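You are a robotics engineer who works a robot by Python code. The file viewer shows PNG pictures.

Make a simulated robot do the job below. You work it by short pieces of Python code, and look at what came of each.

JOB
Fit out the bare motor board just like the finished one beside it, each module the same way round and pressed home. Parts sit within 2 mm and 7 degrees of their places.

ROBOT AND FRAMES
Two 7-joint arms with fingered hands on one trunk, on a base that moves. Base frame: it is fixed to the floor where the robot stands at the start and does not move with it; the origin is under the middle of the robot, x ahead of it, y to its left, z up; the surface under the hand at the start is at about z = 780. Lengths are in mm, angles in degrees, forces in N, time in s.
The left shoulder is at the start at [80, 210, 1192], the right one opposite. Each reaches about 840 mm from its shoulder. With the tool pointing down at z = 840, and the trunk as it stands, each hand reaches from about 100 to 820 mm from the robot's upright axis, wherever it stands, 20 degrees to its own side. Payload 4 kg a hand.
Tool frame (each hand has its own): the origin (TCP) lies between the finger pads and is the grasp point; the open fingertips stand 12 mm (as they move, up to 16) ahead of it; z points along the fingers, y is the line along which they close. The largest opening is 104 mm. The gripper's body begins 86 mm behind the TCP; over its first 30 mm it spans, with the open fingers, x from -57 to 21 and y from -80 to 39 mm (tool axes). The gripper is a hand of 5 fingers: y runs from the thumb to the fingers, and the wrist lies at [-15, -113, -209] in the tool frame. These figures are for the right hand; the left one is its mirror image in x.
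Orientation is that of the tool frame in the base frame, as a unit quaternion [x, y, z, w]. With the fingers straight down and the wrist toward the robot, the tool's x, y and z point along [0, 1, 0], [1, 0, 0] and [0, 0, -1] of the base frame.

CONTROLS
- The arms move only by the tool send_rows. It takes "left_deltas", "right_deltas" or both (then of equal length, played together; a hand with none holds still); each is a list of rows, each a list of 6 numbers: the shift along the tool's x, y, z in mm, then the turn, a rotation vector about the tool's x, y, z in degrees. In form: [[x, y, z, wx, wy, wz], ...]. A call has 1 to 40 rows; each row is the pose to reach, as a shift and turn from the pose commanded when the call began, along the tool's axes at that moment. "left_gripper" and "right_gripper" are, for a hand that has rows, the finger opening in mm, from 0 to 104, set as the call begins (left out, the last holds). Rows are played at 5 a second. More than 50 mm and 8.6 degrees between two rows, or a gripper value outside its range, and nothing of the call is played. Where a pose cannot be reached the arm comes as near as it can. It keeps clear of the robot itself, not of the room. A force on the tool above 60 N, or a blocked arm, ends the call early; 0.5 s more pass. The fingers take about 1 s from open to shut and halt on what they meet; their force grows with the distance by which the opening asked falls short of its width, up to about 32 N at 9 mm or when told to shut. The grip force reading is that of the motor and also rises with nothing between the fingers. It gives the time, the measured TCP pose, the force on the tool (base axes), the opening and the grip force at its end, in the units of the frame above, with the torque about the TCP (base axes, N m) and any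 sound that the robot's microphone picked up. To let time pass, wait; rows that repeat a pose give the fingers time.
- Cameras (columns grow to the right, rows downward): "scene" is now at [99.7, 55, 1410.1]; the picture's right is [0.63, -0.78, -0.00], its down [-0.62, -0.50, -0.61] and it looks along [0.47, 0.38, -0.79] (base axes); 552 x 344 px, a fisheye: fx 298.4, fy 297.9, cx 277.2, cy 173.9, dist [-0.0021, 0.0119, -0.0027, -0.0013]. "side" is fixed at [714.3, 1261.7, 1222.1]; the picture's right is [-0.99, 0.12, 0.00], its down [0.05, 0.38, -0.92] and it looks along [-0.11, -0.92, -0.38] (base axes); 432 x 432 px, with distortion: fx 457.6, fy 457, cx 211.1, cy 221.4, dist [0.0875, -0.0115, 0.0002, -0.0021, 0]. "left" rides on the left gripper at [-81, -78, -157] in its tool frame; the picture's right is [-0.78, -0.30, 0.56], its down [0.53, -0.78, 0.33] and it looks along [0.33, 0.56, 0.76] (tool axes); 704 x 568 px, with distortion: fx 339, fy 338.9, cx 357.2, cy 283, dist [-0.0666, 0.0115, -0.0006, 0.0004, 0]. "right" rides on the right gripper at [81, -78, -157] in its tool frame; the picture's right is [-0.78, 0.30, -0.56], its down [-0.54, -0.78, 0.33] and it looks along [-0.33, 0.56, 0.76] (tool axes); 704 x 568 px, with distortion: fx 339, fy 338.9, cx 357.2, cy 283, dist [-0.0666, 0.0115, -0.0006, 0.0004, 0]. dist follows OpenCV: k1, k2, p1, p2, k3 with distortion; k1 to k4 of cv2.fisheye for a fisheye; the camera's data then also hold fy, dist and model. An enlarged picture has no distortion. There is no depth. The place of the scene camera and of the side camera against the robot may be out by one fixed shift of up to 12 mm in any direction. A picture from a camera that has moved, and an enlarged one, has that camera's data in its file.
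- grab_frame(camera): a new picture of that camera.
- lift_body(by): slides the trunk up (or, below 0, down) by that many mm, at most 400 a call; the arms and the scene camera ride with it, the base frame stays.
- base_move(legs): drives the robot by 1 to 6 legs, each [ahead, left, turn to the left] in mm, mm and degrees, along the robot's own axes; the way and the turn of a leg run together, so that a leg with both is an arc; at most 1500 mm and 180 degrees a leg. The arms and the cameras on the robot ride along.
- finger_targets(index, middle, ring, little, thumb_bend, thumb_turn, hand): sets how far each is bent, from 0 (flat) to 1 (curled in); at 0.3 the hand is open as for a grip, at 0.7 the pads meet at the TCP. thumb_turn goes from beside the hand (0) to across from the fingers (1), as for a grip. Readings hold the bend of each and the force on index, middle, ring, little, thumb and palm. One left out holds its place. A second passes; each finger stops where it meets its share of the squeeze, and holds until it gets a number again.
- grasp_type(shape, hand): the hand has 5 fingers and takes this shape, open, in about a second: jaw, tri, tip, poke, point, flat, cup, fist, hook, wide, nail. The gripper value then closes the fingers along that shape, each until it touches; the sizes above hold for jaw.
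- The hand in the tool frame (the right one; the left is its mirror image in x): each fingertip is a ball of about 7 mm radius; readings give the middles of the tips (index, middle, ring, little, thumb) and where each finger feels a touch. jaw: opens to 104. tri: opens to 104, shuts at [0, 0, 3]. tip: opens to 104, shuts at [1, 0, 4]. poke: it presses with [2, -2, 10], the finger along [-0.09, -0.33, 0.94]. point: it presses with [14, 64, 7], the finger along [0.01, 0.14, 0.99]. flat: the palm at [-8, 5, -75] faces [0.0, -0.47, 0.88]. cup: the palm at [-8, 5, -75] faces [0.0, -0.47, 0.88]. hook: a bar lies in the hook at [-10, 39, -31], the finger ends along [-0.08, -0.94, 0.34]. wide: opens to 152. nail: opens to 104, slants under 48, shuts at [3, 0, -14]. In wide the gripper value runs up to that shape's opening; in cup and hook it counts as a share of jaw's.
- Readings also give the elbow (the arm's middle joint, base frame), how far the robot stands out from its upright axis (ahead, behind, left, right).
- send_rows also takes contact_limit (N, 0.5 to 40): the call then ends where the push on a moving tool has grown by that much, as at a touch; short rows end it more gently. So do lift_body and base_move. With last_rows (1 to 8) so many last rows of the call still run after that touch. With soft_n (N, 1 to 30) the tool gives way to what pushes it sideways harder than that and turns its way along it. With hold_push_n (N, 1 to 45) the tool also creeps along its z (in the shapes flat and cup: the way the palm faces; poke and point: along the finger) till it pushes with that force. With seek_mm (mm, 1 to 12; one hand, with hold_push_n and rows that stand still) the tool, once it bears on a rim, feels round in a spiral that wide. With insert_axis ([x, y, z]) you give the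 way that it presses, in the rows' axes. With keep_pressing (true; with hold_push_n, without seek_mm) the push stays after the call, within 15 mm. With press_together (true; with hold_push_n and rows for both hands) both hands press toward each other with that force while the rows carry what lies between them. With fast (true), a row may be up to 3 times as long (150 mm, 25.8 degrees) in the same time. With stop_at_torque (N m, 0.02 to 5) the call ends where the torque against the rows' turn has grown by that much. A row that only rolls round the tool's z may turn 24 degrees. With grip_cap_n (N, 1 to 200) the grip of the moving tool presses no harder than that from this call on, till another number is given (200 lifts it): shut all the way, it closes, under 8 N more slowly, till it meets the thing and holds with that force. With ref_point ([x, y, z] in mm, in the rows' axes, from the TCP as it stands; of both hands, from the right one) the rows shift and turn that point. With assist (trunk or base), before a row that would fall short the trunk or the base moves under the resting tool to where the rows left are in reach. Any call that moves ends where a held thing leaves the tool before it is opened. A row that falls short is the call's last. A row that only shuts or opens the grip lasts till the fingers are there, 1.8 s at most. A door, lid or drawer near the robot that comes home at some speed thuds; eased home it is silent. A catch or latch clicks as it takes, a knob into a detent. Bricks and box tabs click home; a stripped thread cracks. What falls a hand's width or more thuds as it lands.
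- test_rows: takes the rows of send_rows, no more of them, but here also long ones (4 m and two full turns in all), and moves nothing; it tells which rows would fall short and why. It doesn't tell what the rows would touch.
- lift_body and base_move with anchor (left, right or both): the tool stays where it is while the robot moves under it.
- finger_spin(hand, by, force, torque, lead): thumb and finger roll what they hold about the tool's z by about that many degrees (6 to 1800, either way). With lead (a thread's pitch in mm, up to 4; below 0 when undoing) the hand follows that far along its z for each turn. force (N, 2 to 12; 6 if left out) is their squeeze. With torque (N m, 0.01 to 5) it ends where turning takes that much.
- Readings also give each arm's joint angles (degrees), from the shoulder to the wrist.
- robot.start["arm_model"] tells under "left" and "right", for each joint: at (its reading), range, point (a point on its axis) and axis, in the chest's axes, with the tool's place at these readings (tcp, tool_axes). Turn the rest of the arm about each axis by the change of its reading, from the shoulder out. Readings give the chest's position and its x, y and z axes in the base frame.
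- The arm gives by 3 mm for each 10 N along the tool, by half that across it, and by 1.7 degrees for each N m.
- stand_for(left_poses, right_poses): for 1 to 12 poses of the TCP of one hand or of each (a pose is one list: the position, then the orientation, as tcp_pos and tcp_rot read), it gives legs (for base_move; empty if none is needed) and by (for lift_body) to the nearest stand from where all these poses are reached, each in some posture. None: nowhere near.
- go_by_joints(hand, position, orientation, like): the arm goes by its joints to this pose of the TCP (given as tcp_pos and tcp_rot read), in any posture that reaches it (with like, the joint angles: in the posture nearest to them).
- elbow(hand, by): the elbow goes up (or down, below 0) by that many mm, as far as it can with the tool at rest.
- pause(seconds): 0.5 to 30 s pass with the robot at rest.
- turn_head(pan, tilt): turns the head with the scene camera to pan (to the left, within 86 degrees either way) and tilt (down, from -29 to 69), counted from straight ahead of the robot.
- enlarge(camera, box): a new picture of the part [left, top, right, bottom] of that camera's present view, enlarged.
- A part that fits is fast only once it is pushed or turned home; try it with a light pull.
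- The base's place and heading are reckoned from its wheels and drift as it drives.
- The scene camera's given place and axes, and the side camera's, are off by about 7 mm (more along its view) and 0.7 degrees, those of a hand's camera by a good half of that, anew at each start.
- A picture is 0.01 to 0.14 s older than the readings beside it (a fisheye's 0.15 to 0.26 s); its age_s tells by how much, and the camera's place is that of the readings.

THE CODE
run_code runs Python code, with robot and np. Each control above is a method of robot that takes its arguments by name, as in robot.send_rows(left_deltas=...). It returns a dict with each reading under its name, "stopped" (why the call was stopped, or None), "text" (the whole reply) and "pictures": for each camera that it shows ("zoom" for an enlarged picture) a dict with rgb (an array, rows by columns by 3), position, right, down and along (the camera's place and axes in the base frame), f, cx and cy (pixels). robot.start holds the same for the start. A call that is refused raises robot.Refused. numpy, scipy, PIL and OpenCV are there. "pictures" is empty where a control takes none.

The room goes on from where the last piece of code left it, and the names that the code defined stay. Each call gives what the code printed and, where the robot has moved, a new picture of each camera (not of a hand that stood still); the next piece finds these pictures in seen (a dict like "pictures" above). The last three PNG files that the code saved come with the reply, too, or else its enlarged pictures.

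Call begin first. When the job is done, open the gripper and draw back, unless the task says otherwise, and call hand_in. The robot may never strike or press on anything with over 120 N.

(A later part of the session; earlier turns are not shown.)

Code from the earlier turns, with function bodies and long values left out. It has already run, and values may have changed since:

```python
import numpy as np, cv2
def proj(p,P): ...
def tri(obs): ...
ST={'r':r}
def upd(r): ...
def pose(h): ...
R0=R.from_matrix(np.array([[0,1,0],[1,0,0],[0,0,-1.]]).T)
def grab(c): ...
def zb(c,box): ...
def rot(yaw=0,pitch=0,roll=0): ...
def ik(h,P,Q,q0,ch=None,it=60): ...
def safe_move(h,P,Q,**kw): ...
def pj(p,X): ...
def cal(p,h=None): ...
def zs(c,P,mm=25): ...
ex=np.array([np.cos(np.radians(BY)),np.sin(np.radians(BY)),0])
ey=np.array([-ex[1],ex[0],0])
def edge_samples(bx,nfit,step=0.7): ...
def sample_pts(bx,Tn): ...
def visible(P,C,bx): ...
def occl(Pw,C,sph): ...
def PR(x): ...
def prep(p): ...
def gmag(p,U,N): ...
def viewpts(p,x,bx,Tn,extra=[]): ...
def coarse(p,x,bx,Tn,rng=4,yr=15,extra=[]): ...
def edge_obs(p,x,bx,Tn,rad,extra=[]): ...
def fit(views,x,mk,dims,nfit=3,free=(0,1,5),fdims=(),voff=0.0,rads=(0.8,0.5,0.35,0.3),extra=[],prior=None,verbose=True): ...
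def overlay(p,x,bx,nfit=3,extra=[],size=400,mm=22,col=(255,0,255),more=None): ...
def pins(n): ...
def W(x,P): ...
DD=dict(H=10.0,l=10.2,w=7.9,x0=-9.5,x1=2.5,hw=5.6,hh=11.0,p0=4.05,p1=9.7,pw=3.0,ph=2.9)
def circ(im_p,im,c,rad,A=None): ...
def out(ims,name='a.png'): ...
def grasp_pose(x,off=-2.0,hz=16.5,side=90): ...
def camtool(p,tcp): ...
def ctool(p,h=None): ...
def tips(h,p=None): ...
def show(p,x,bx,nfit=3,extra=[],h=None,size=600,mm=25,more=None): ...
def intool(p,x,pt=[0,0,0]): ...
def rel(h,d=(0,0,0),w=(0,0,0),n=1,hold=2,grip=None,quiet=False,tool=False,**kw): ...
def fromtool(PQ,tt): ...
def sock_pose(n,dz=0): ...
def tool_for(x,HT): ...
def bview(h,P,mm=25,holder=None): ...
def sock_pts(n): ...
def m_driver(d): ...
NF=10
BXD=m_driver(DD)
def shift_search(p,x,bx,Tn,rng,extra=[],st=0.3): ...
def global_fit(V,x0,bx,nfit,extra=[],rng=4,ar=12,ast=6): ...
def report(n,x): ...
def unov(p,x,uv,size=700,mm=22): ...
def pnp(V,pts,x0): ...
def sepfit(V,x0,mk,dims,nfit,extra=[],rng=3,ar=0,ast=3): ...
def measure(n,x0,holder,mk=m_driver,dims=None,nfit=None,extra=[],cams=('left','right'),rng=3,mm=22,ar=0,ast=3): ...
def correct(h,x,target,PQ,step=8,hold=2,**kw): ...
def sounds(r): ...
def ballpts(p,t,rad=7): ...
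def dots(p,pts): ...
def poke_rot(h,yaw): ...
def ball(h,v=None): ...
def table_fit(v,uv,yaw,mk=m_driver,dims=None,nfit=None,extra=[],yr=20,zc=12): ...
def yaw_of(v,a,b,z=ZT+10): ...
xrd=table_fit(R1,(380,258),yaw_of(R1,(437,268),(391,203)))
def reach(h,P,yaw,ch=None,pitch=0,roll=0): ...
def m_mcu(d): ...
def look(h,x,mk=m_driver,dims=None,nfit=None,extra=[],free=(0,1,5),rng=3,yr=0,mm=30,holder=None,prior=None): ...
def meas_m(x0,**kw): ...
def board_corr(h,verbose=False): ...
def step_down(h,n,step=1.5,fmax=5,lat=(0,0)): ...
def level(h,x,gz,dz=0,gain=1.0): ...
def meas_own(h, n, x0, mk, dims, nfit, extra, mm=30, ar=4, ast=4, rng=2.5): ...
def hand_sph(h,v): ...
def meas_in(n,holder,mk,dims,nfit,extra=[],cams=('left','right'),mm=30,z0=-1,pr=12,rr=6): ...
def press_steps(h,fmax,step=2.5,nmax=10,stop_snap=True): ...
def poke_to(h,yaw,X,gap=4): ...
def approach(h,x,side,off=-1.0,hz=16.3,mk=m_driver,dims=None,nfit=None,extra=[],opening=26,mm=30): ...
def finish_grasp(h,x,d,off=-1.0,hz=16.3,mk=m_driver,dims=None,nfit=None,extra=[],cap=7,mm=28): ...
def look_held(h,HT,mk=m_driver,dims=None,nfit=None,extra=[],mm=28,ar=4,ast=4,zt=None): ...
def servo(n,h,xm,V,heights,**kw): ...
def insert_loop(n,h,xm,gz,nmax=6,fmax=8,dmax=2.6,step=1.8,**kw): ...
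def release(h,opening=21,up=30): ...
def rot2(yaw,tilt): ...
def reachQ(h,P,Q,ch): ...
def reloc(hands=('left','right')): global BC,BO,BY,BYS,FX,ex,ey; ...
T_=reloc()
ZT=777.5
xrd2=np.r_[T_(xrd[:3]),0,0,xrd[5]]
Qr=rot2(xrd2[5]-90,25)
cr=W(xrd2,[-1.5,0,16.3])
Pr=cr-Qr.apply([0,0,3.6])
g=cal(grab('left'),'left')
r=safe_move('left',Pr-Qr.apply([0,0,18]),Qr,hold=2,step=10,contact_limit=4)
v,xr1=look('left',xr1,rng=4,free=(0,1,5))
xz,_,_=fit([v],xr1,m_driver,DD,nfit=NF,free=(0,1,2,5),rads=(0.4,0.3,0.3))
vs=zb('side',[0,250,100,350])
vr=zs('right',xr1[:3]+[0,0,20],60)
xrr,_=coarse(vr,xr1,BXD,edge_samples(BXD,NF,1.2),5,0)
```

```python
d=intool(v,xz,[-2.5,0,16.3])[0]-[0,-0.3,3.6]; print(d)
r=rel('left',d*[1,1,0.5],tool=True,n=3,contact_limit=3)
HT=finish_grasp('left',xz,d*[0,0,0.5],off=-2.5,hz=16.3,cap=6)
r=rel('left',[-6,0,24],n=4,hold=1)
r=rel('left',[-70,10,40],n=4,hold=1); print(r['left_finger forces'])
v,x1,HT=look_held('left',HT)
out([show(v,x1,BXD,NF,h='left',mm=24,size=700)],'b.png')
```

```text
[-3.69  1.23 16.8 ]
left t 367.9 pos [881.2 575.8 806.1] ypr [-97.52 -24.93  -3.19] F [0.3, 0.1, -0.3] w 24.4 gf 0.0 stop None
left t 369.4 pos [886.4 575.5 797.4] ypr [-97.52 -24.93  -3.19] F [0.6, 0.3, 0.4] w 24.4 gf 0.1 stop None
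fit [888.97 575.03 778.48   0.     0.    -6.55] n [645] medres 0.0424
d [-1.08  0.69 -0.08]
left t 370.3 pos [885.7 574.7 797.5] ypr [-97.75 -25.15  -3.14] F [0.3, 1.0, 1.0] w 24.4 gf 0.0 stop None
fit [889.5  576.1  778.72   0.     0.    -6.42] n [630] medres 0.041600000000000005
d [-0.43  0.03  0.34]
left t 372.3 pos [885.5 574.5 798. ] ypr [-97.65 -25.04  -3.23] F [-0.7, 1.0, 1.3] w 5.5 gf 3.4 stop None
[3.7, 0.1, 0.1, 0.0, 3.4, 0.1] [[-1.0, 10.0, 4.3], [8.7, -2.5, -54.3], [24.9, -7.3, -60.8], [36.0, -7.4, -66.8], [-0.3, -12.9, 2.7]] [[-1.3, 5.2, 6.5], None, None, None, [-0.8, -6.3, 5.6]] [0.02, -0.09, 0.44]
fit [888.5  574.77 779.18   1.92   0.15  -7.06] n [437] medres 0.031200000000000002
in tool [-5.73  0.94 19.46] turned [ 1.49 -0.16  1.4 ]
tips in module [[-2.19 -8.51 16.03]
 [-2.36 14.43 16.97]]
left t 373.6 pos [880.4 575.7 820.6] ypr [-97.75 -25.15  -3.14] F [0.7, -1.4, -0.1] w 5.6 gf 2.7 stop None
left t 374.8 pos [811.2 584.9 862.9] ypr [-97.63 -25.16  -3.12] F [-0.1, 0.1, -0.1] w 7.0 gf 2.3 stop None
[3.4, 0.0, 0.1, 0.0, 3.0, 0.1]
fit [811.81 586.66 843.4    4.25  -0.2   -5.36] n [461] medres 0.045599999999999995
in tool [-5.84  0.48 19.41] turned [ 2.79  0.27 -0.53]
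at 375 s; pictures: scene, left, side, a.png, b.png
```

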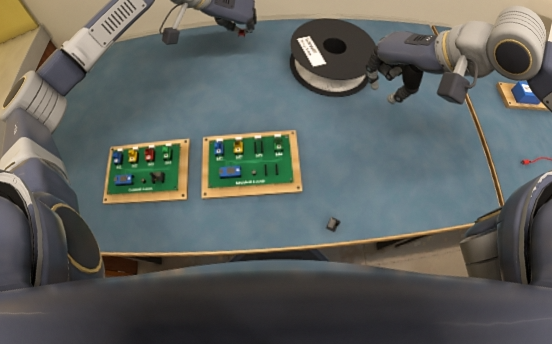

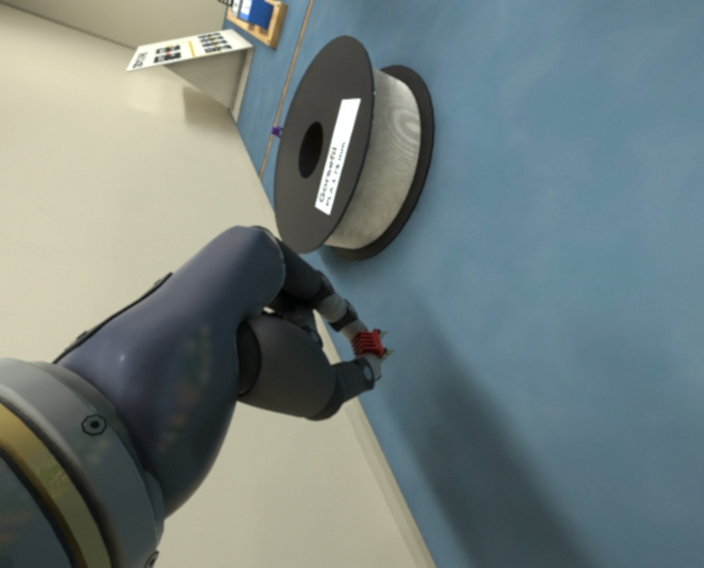

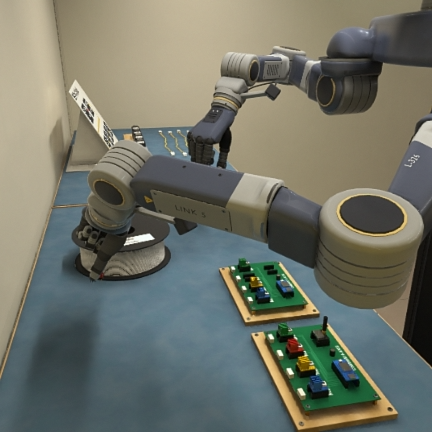

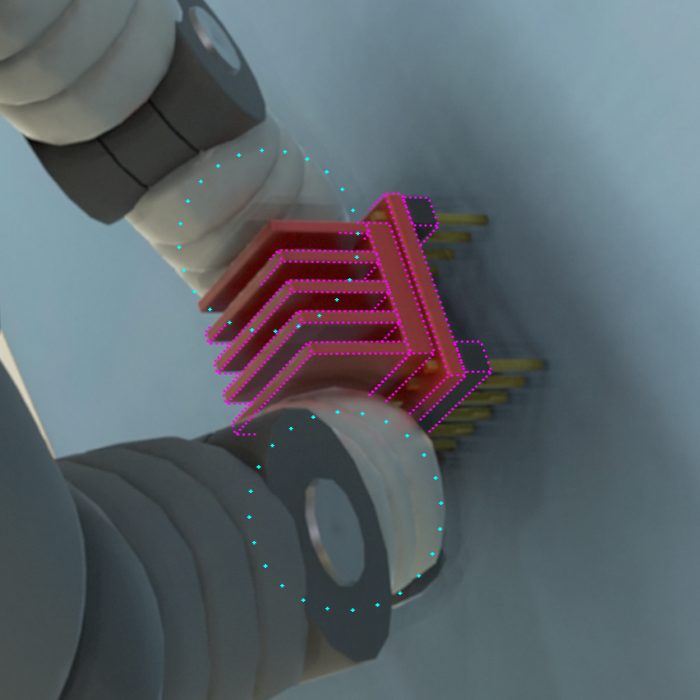

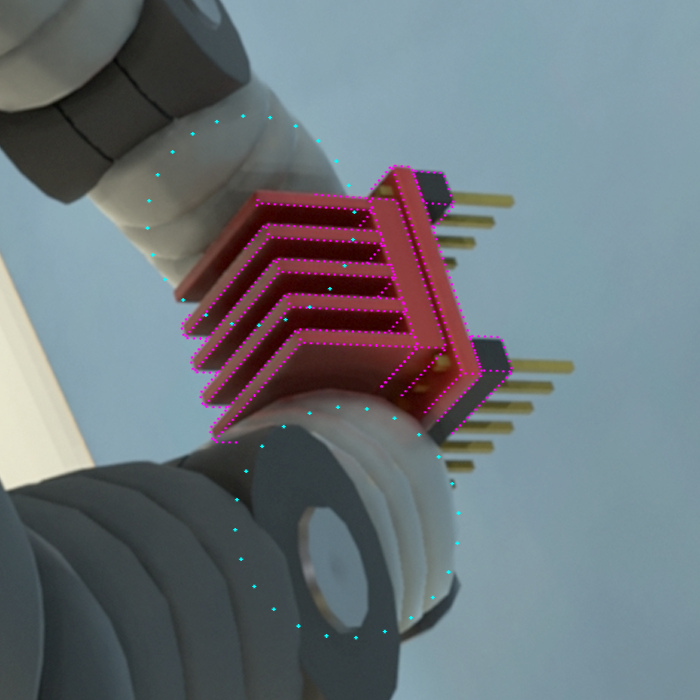

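```python
r=safe_move('right',[570,260,940],rot(40),hold=0)
xs=np.array([680,585,778+15,0,0,80.])
P,Q=tool_for(xs,HT); print(P,(Q*R0.inv()).as_euler('zyx',degrees=True))
q,e,mg,el=ik('left',P,Q,ST['r']['left_joint angles']); print(q,e,mg,el)
r=safe_move('left',P+[0,0,45],Q,step=20,astep=5,hold=0); print(r['left_joint angles'],r['left_elbow'])
r=safe_move('left',P,Q,step=12,hold=2)
v,x1,HT=look_held('left',HT)
out([show(v,x1,BXD,NF,h='left',mm=24,size=700)],'b.png')
```

```text
right t 376.0 pos [571.3 259.3 936.7] ypr [40.46  0.06  0.15] F [0.1, 0.0, -0.4] w 20.8 gf 0.1 stop None
[677.46 582.47 812.95] [-8.58 -8.67 24.14]
[ 22.24  69.7  -99.29 106.54  21.25 -97.06  65.05] 3.770565843246231e-13 17.939491691274995 [ 534.97  834.28 1006.04]
left t 380.1 pos [676.7 580.9 857.7] ypr [-8.88 -8.64 24.22] F [-0.2, 0.1, -0.3] w 7.0 gf 2.5 stop None
[21.7, 67.5, -88.5, 109.6, 20.9, -104.3, 56.0] [529.9, 829.9, 992.5]
left t 381.4 pos [676.9 584.2 812.7] ypr [-8.55 -8.65 24.16] F [-0.4, -0.7, -0.3] w 7.0 gf 2.7 stop None
fit [679.32 587.16 794.51  -0.15  -0.19  80.22] n [470] medres 0.032
in tool [-6.09  0.3  19.28] turned [ 0.09  0.14 -0.12]
at 381 s; pictures: scene, right, left, side, b.png
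```

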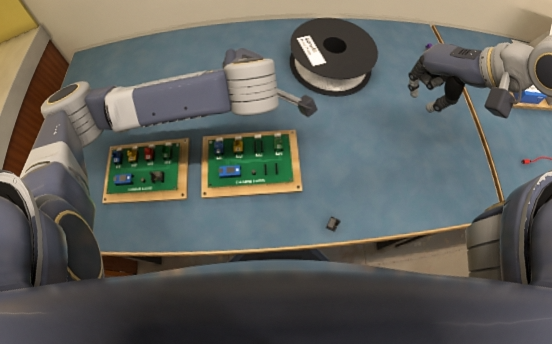

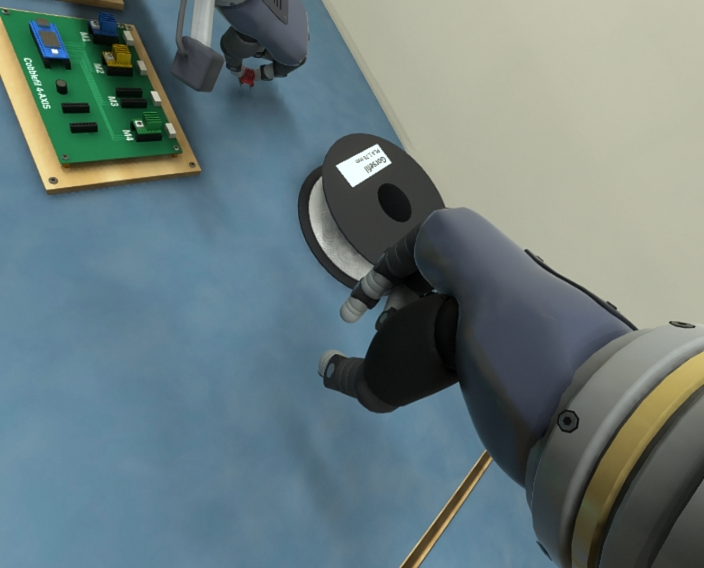

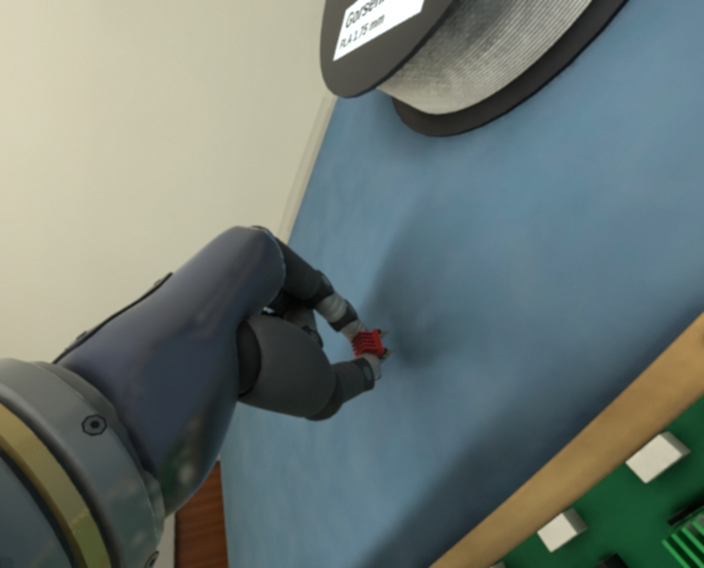

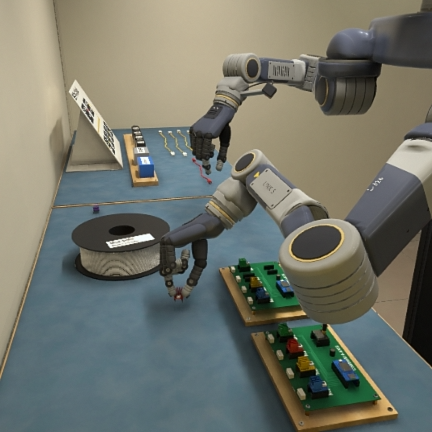

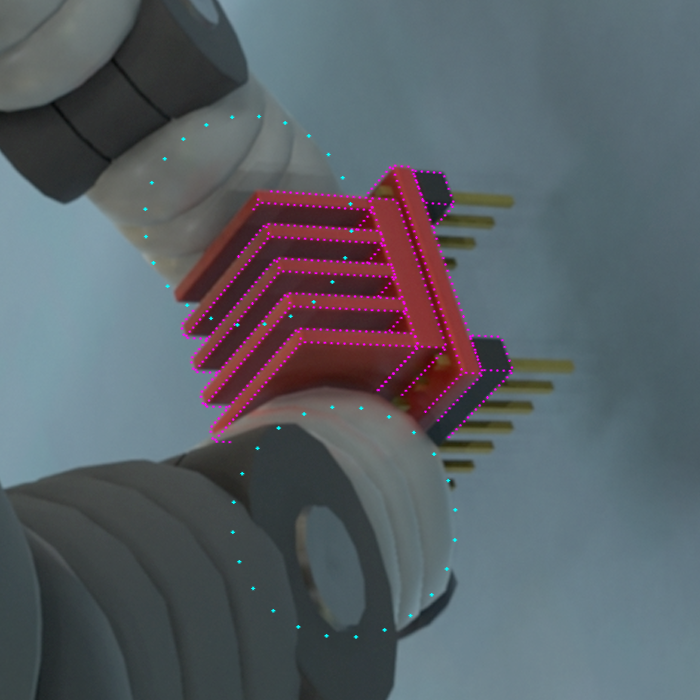

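```python
r=rel('left',[0,0,-10],n=3,hold=1)
r=rel('left',[0,0,-11],n=14,hold=0,contact_limit=2.0)
r=upd(robot.pause(seconds=0.6)); print(r['left_mean force'],r['left_elbow'])
if r['left_mean force'][2]<0.5:
    r=rel('left',[0,0,-1],hold=3); print(r['left_mean force'])
v,x1,HT=look_held('left',HT)
if r['left_mean force'][2]>0.5:
    r=rel('left',hold=4,grip=26); print(sounds(r))
    r=rel('left',[0,0,35],n=4,hold=2)
    v,xr1=look('left',np.r_[x1[:3],0,0,x1[5]],rng=4,free=(0,1,2,5))
    out([show(v,xr1,BXD,NF,h='left',mm=30,size=700)])
```

```text
left t 382.3 pos [678.7 585.2 801.8] ypr [-8.52 -8.74 24.24] F [0.4, 0.7, 0.0] w 7.0 gf 3.5 stop None
left t 384.6 pos [677.4 584.4 797.5] ypr [-8.52 -8.74 24.24] F [0.3, -0.5, 3.1] w 7.0 gf 3.3 stop stopped in row 9 (left hand): the force on the tool changed by as much as was asked; the commanded pose now lies on the row's line, as far along as the tool got
[0.4, 0.18, 2.36] [515.9, 834.6, 974.7]
fit [680.54 587.18 778.17  -1.35   0.27  78.76] n [440] medres 0.0304
in tool [-5.42  1.12 19.66] turned [-1.64 -0.52  0.68]
left t 387.2 pos [678.  583.8 797.5] ypr [-8.7  -8.76 24.06] F [0.6, -0.6, -0.2] w 25.6 gf 0.1 stop None
[]
left t 388.7 pos [678.7 582.5 833.5] ypr [-8.65 -8.93 24.21] F [0.3, -0.2, 0.2] w 25.6 gf 0.0 stop None
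fit [680.25 587.16 777.86   0.     0.    78.89] n [637] medres 0.0304
at 389 s; pictures: scene, left, side, a.png
```

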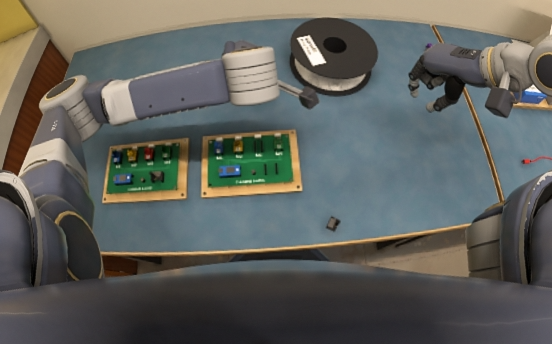

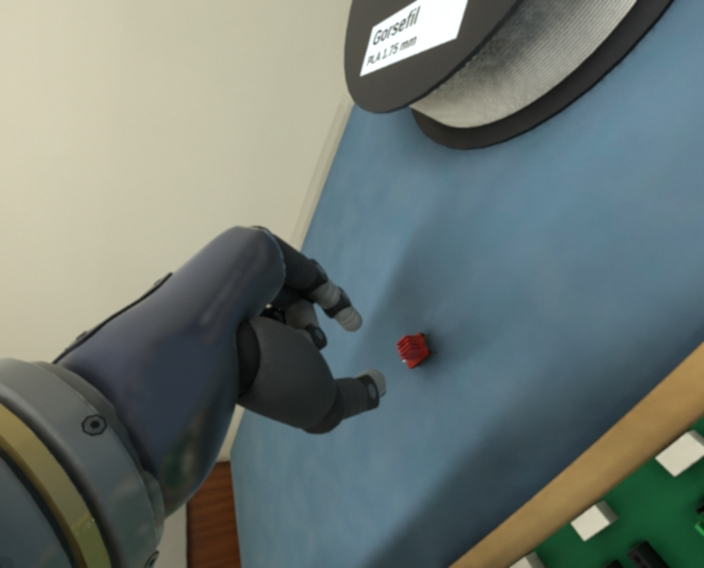

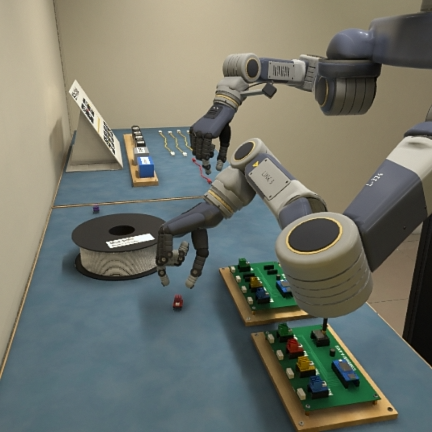

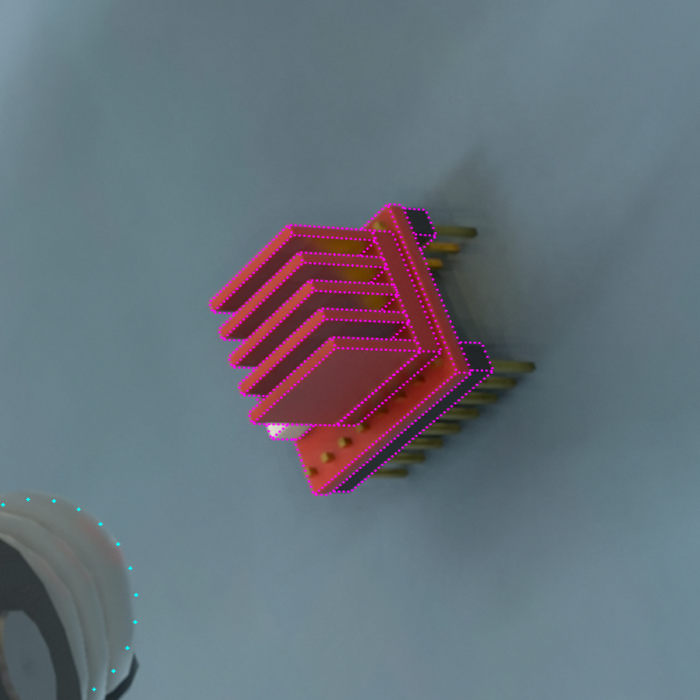

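```python
r=rel('left',[0,0,60],n=2,hold=0)
r=safe_move('left',[600,860,940],rot(-40),hold=0); print(r['left_joint angles'],r['left_elbow'])
r=safe_move('right',[600,440,930],rot(20),hold=0,grip=26)
r=safe_move('right',[660,560,900],rot(0),hold=0); print(r['right_joint angles'],r['right_elbow'])
v,xr1,d=approach('right',xr1,-90,off=-0.8,hz=16.3)
```

```text
left t 389.6 pos [677.2 583.9 893.5] ypr [-8.72 -8.61 24.23] F [-0.2, -0.2, 0.1] w 25.7 gf 0.1 stop None
left t 392.1 pos [599.2 858.6 937.1] ypr [-39.69  -0.4   -0.32] F [0.4, -0.5, 0.1] w 25.7 gf 0.0 stop None
[87.7, 67.1, -60.2, 103.8, 92.3, -90.5, -29.5] [272.1, 979.6, 976.4]
right t 393.8 pos [599.6 439.2 929.1] ypr [19.79 -0.03 -0.16] F [0.3, 0.1, 0.0] w 24.7 gf 0.0 stop None
right t 395.1 pos [662.2 561.3 900.7] ypr [ 0.08  0.08 -0.24] F [-0.5, 0.1, 0.1] w 24.7 gf 0.1 stop None
[4.3, 96.0, -95.4, 97.2, 58.2, -86.9, 95.9] [578.6, 250.7, 1145.9]
right t 396.2 pos [676.9 585.2 842.1] ypr [-10.87  -0.16  -0.02] F [-0.3, -0.1, 0.0] w 24.7 gf 0.0 stop None
right t 397.2 pos [680.2 588.8 817.7] ypr [-11.45   0.06   0.25] F [-0.9, -0.3, -0.8] w 24.7 gf 0.0 stop None
[-5.9, 85.4, -102.1, 83.0, 50.6, -86.6, 106.9]
fit [678.65 584.65 777.99   0.     0.    78.85] n [567] medres 0.032799999999999996
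d [-6.16  1.53 20.12] dyaw -0.2001843793821365
right t 398.0 pos [679.6 583.1 810.3] ypr [-10.87   0.23   0.1 ] F [0.3, 0.5, -0.5] w 24.7 gf 0.0 stop None
fit [678.99 584.3  778.06   0.     0.    78.87] n [610] medres 0.0296
d [ 0.06 -0.25 11.54]
at 398 s; pictures: scene, right, left, side, a.png
```

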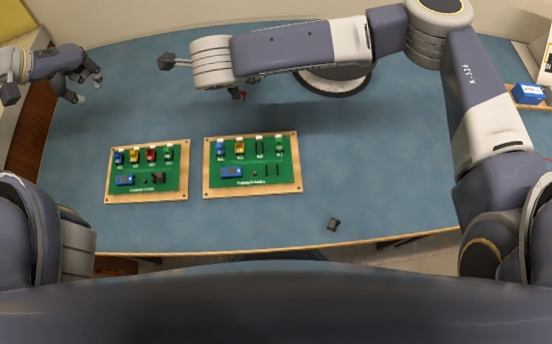

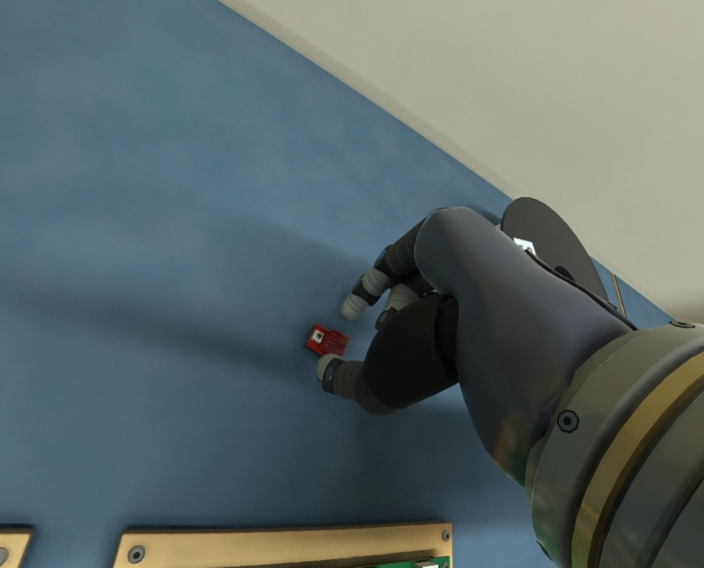

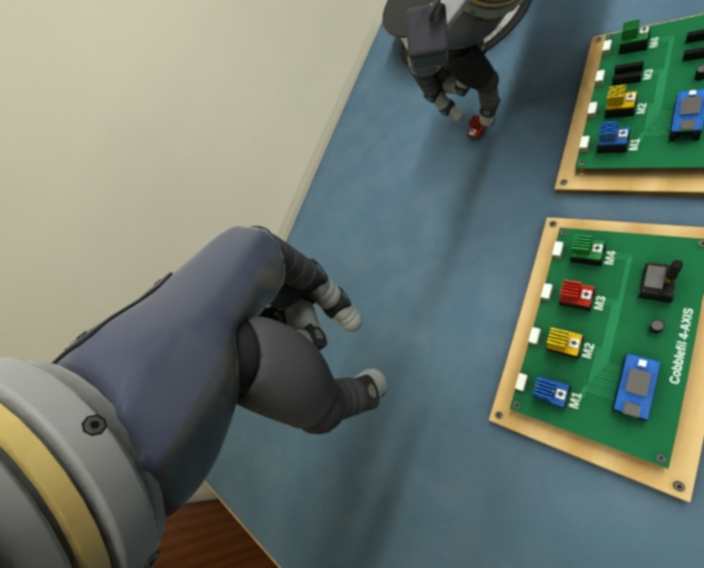

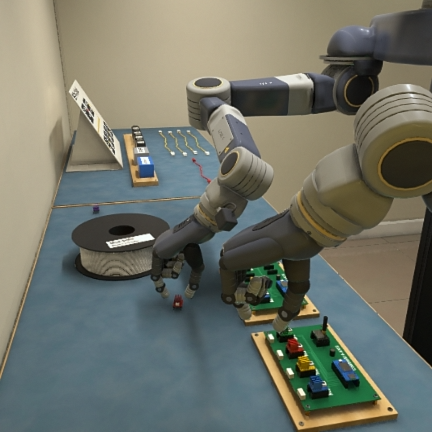

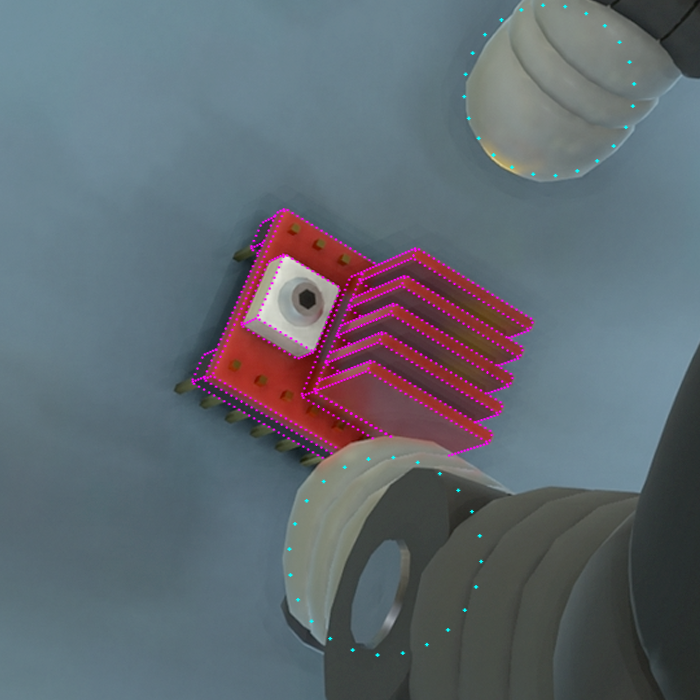

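```python
HT=finish_grasp('right',xr1,d,off=-0.8,hz=16.3)
r=rel('right',[0,0,24],n=4,hold=1)
r=rel('right',[0,0,60],n=3,hold=1); print(r['right_finger forces'])
v,x1,HT=look_held('right',HT)
out([show(v,x1,BXD,NF,h='right',mm=24,size=700)],'b.png')
```

```text
right t 399.6 pos [680.6 582.1 798.3] ypr [-11.03   0.23   0.1 ] F [0.7, 0.2, -1.3] w 24.7 gf 0.0 stop None
fit [679.5  584.07 778.62   0.     0.    78.88] n [658] medres 0.027999999999999997
d [ 0.57 -0.52 -0.54]
right t 401.8 pos [679.7 582.9 798. ] ypr [-11.03   0.23   0.1 ] F [-0.6, 1.1, 1.7] w 3.9 gf 7.1 stop None
[7.6, 0.0, 0.1, 0.0, 7.0, 0.0] [[1.1, 7.8, 4.6], [-8.5, -2.0, -56.2], [-24.6, -6.2, -64.8], [-35.6, -6.8, -68.7], [-0.6, -12.3, 3.0]] [[1.1, 5.2, 5.0], None, None, None, [0.0, -7.0, 3.9]] [0.0, 0.07, 1.05]
fit [677.86 583.81 779.97   1.33   0.29  81.85] n [391] medres 0.032
in tool [ 1.57 -1.29 19.36] turned [ 1.33 -0.36 -2.95]
tips in module [[-1.02 -8.76 14.93]
 [-1.77 11.43 16.12]]
right t 403.0 pos [680.1 581.8 821.8] ypr [-11.03   0.23   0.1 ] F [-0.5, 0.6, 0.4] w 3.8 gf 7.1 stop None
right t 404.3 pos [680.3 583.  882.8] ypr [-10.87   0.23   0.1 ] F [0.8, -0.9, -0.2] w 3.8 gf 6.5 stop None
[6.6, 0.0, 0.0, 0.1, 6.3, 0.1]
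fit [679.03 585.37 861.48   2.54   0.7   80.21] n [397] medres 0.036000000000000004
in tool [ 1.81 -1.64 19.36] turned [ 1.12 -0.38  1.59]
at 404 s; pictures: scene, right, side, a.png, b.png
```

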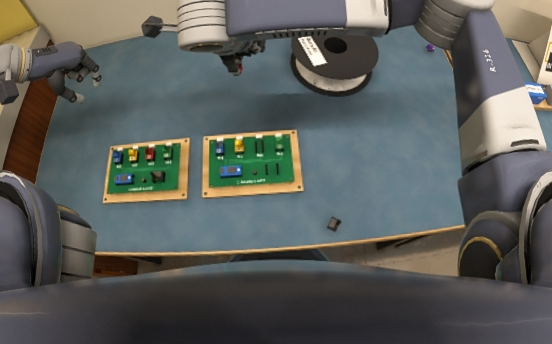

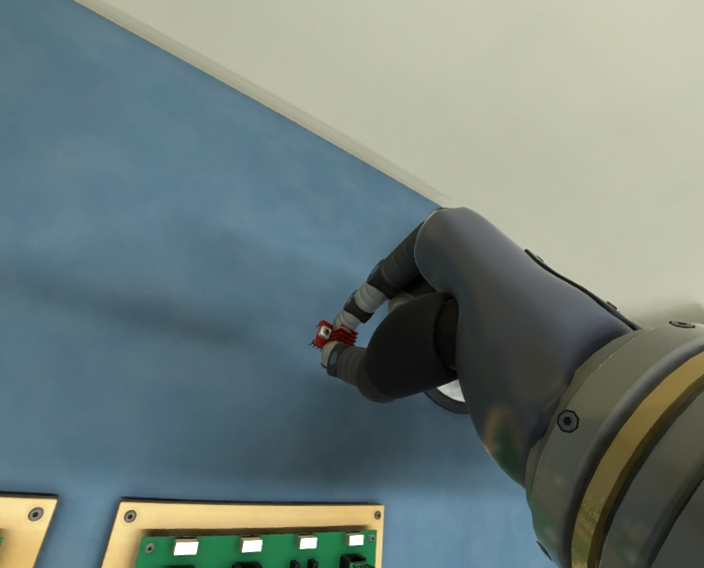

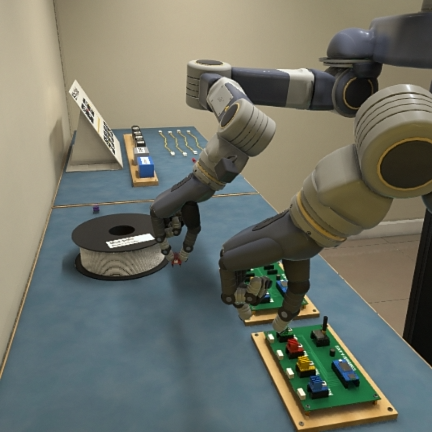

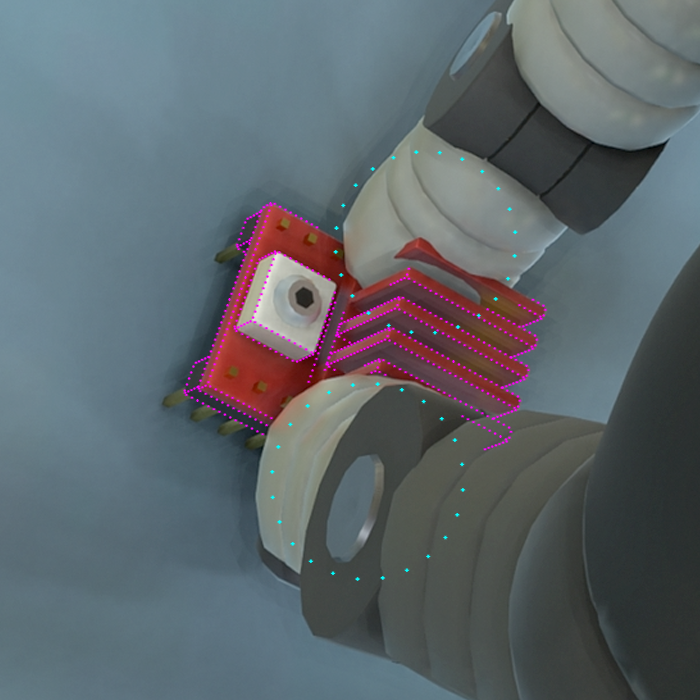

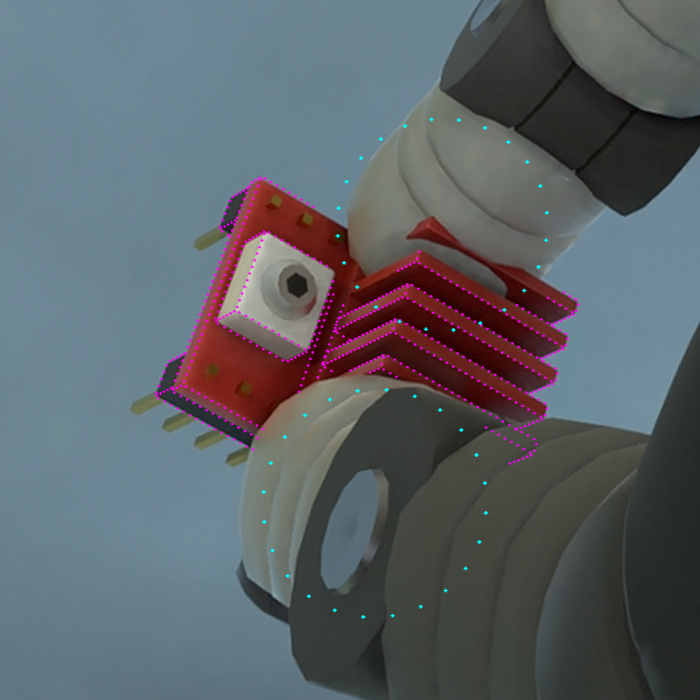

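```python
P,Q=tool_for(sock_pose('red',18),HT); print(P,(Q*R0.inv()).as_euler('zyx',degrees=True))
r=safe_move('right',[610,555,890],rot(40),step=25,astep=5,hold=0)
r=safe_move('right',P+[0,0,30],Q,step=20,astep=5,hold=0); print(r['right_joint angles'],r['right_elbow'])
r=safe_move('left',[525,720,890],rot(-40)); print(r['left_joint angles'],r['left_elbow'])
r=safe_move('right',P,Q,step=10,hold=3)
v,x1,HT=look_held('right',HT)
xm,V=measure('red',x1,'right',rng=4)
HT=intool(V[1],xm); print(HT[0]); t,M=PR(xm); print('tips in module',(tips('right',V[1])[[0,4]]-t)@M)
```

```text
[544.22 539.94 846.38] [93.48  0.97  2.21]
right t 406.9 pos [609.4 554.7 889.6] ypr [40.05 -0.25  0.26] F [0.4, -0.3, 0.7] w 3.4 gf 6.9 stop None
right t 409.5 pos [545.4 541.8 876.8] ypr [93.19  1.1   2.61] F [0.2, -0.5, 0.2] w 3.4 gf 7.0 stop None
[30.7, 85.6, -93.7, 109.4, 97.0, -50.0, -18.2] [532.3, 121.7, 1088.8]
left t 410.9 pos [527.1 722.9 891.1] ypr [-40.05   0.    -0.  ] F [-0.8, -0.8, -0.1] w 25.7 gf 0.1 stop None
[93.4, 54.6, -74.6, 134.9, 77.5, -87.5, -7.9] [246.9, 948.7, 928.8]
right t 412.6 pos [545.8 542.  844.7] ypr [93.54  0.86  1.81] F [0.3, 0.8, 0.7] w 3.3 gf 6.9 stop None
fit [ 543.24  539.88  825.37    0.82    0.06 -175.03] n [383] medres 0.032
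in tool [ 1.8  -1.62 19.36] turned [ 0.46 -0.04 -0.19]
left board ['M1', 'M2', 'M3', 'M4', 'Cob', 'AX', 's1', 's3', 's4', 'w3'] dx [-0.74 -0.87 -0.06 -0.03  0.08 -0.09] res 0.37
right board ['M1', 'M2', 'M3', 'M4', 'Cob', 'AX', 's2', 's3', 's4', 'w3'] dx [-0.23 -0.01 -0.45 -0.02  0.03  0.  ] res 0.23
tri err [0.05 0.05] rot spread [-0.16 -0.09 -0.22]
offset (a,b,z) [ 0.37 -0.06 17.66] rot [-1.07 -0.09  0.17]
[ 2.36 -2.18 18.32]
tips in module [[-1.55 -9.55 13.72]
 [-2.86 10.18 14.97]]
at 413 s; pictures: scene, right, left, side, a.png
```

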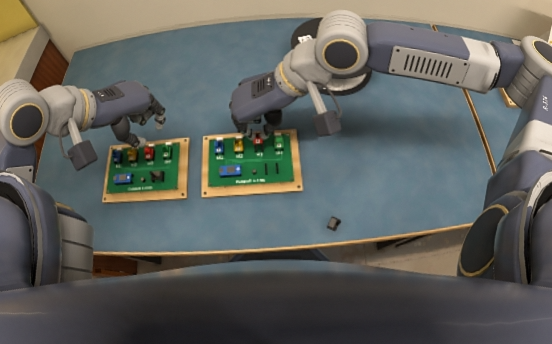

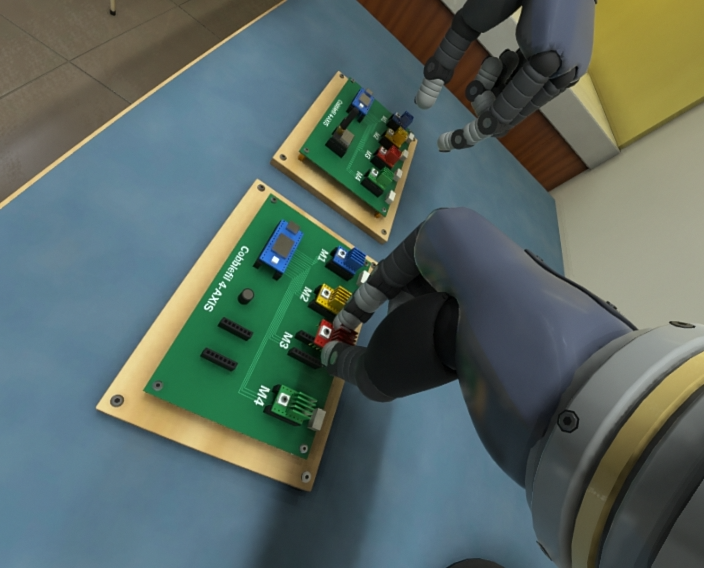

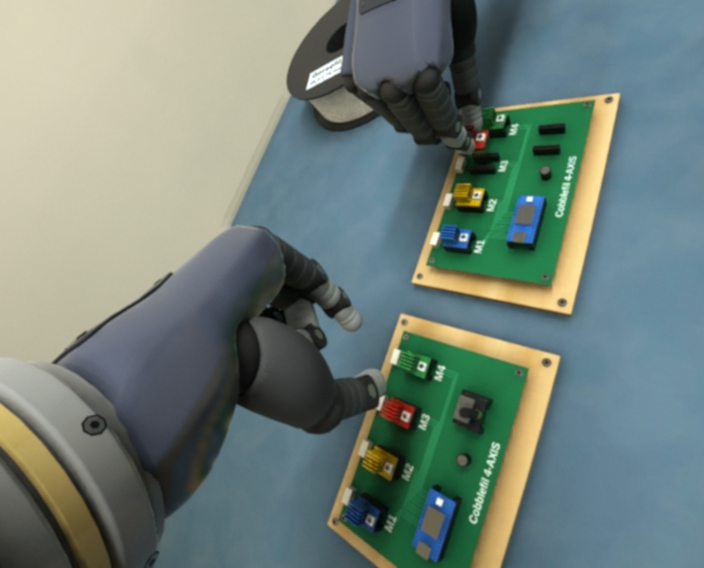

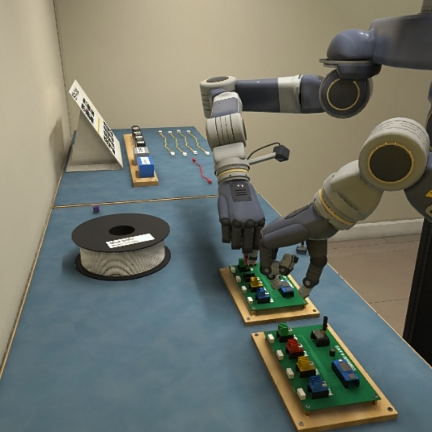

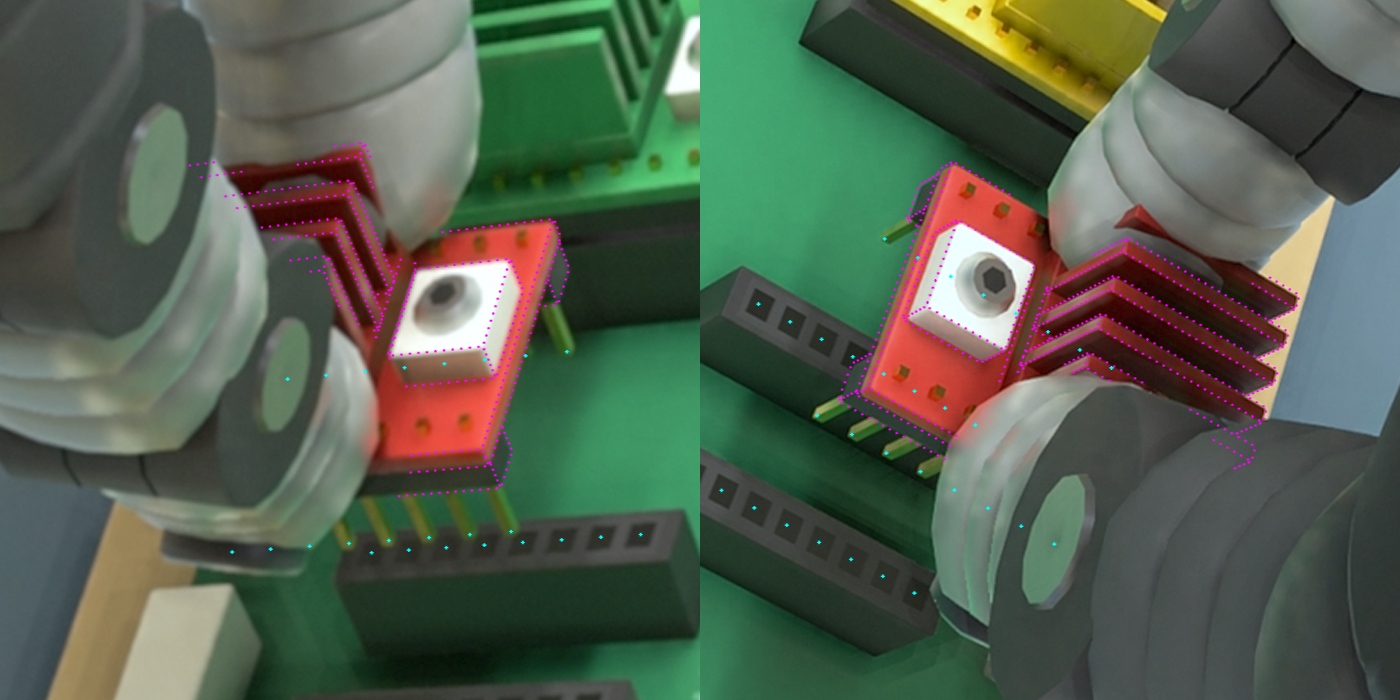

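```python
import inspect
print(xm, pose('right'), pose('left'))
```

```text
[ 542.56  538.91  826.66    1.07    0.   -175.19] (array([545.8, 542. , 844.7]), Rotation.from_matrix(array([[-1.  , -0.06, -0.01],
                            [-0.06,  1.  ,  0.03],
                            [ 0.01,  0.03, -1.  ]]))) (array([526.8, 724.6, 890.9]), Rotation.from_matrix(array([[ 0.64,  0.77, -0.  ],
                            [ 0.77, -0.64, -0.  ],
                            [-0.  ,  0.  , -1.  ]])))
at 413 s; pictures: none, as the robot has not moved
```

```python
xm,V=servo('red','right',xm,V,(6,2))
```

```text
right t 413.9 pos [545.1 540.5 833.5] ypr [93.53  1.01  3.07] F [0.8, -0.4, -0.2] w 4.8 gf 6.9 stop None
left board ['M1', 'M2', 'M3', 'M4', 'Cob', 'AX', 's1', 's3', 's4', 'w3'] dx [-0.73 -0.85 -0.07 -0.03  0.08 -0.09] res 0.34
right board ['M1', 'M2', 'M3', 'M4', 'Cob', 'AX', 's2', 's3', 's4', 'w3'] dx [-0.29 -0.17  0.31  0.02 -0.02 -0.01] res 0.32
tri err [0.07 0.07] rot spread [-0.39 -0.25  0.03]
offset (a,b,z) [ 0.03 -0.55  6.41] rot [-2.45 -0.18 -1.68]
right t 415.2 pos [544.9 540.  829.3] ypr [94.76  1.27  5.68] F [0.6, 0.2, 0.5] w 5.0 gf 6.4 stop None
left board ['M1', 'M2', 'M3', 'M4', 'Cob', 'AX', 's1', 's3', 's4', 'w3'] dx [-0.73 -0.85 -0.06 -0.02  0.07 -0.09] res 0.36
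right board ['M1', 'M2', 'M3', 'M4', 'Cob', 'AX', 's2', 's3', 'w3'] dx [-0.46  0.26  0.2  -0.03 -0.08 -0.07] res 0.34
tri err [0.05 0.05] rot spread [-0.28 -0.24  0.08]
offset (a,b,z) [-0.71 -0.06  1.09] rot [-0.7  -0.36 -0.27]
at 415 s; pictures: scene, right, side, a.png
```

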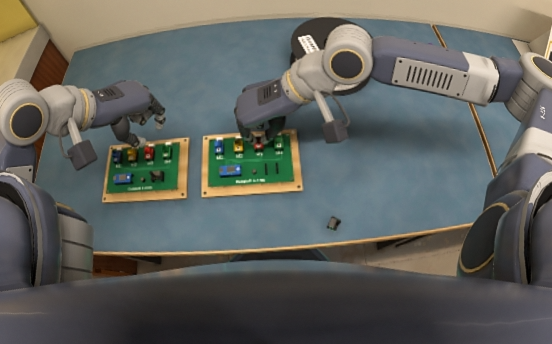

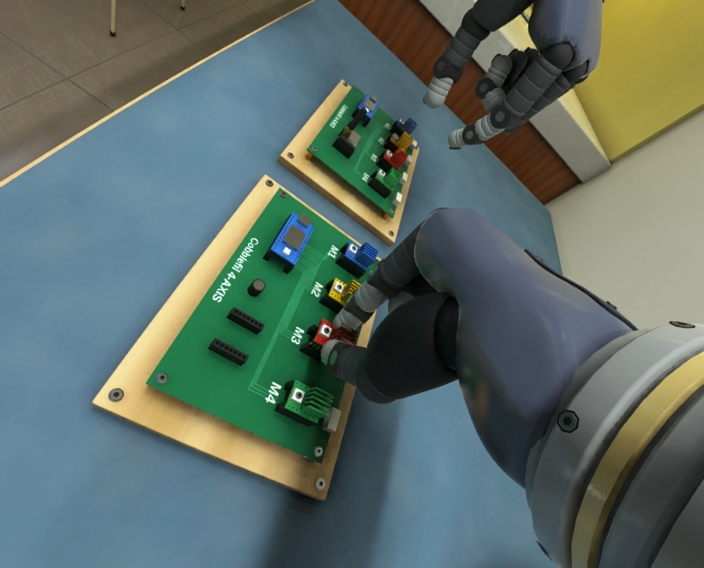

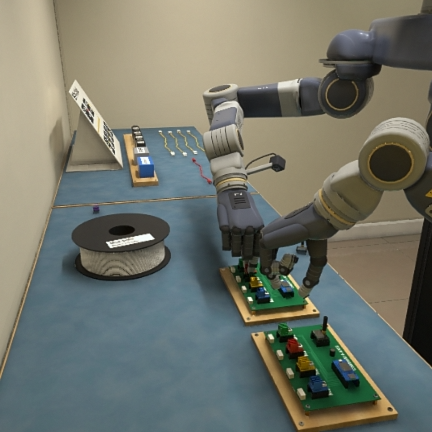

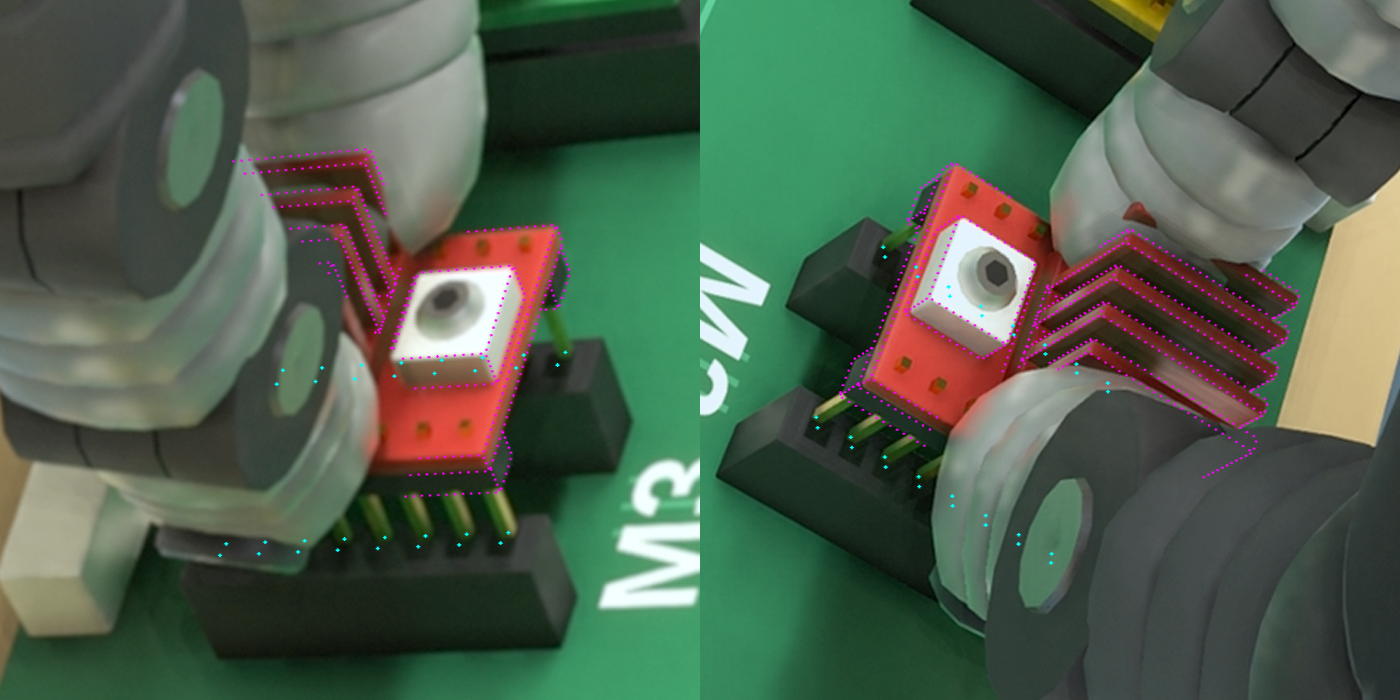

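```python
r=rel('right',0.6*ex,n=2,hold=3,quiet=True)
xm,V=measure('red',sock_pose('red',1.0),'right',rng=2)
d,w=report('red',xm)
if np.hypot(d[0],d[1])<0.6:
    xm,V,f=insert_loop('red','right',xm,14.5,nmax=11,fmax=14.5,dmax=5.5)
```

```text
left board ['M1', 'M2', 'M3', 'M4', 'Cob', 'AX', 's1', 's3', 's4', 'w3'] dx [-0.74 -0.85 -0.06 -0.03  0.08 -0.09] res 0.38
right board ['M1', 'M2', 'M3', 'M4', 'Cob', 'AX', 's2', 's3', 'w3'] dx [-0.49  0.3   0.29 -0.04 -0.07 -0.08] res 0.39
tri err [0.07 0.07] rot spread [-0.3  -0.3   0.09]
offset (a,b,z) [-1.01 -0.05  1.06] rot [1.31 0.04 1.28]
offset (a,b,z) [-1.01 -0.05  1.06] rot [1.31 0.04 1.28]
at 416 s; pictures: scene, side, a.png
```

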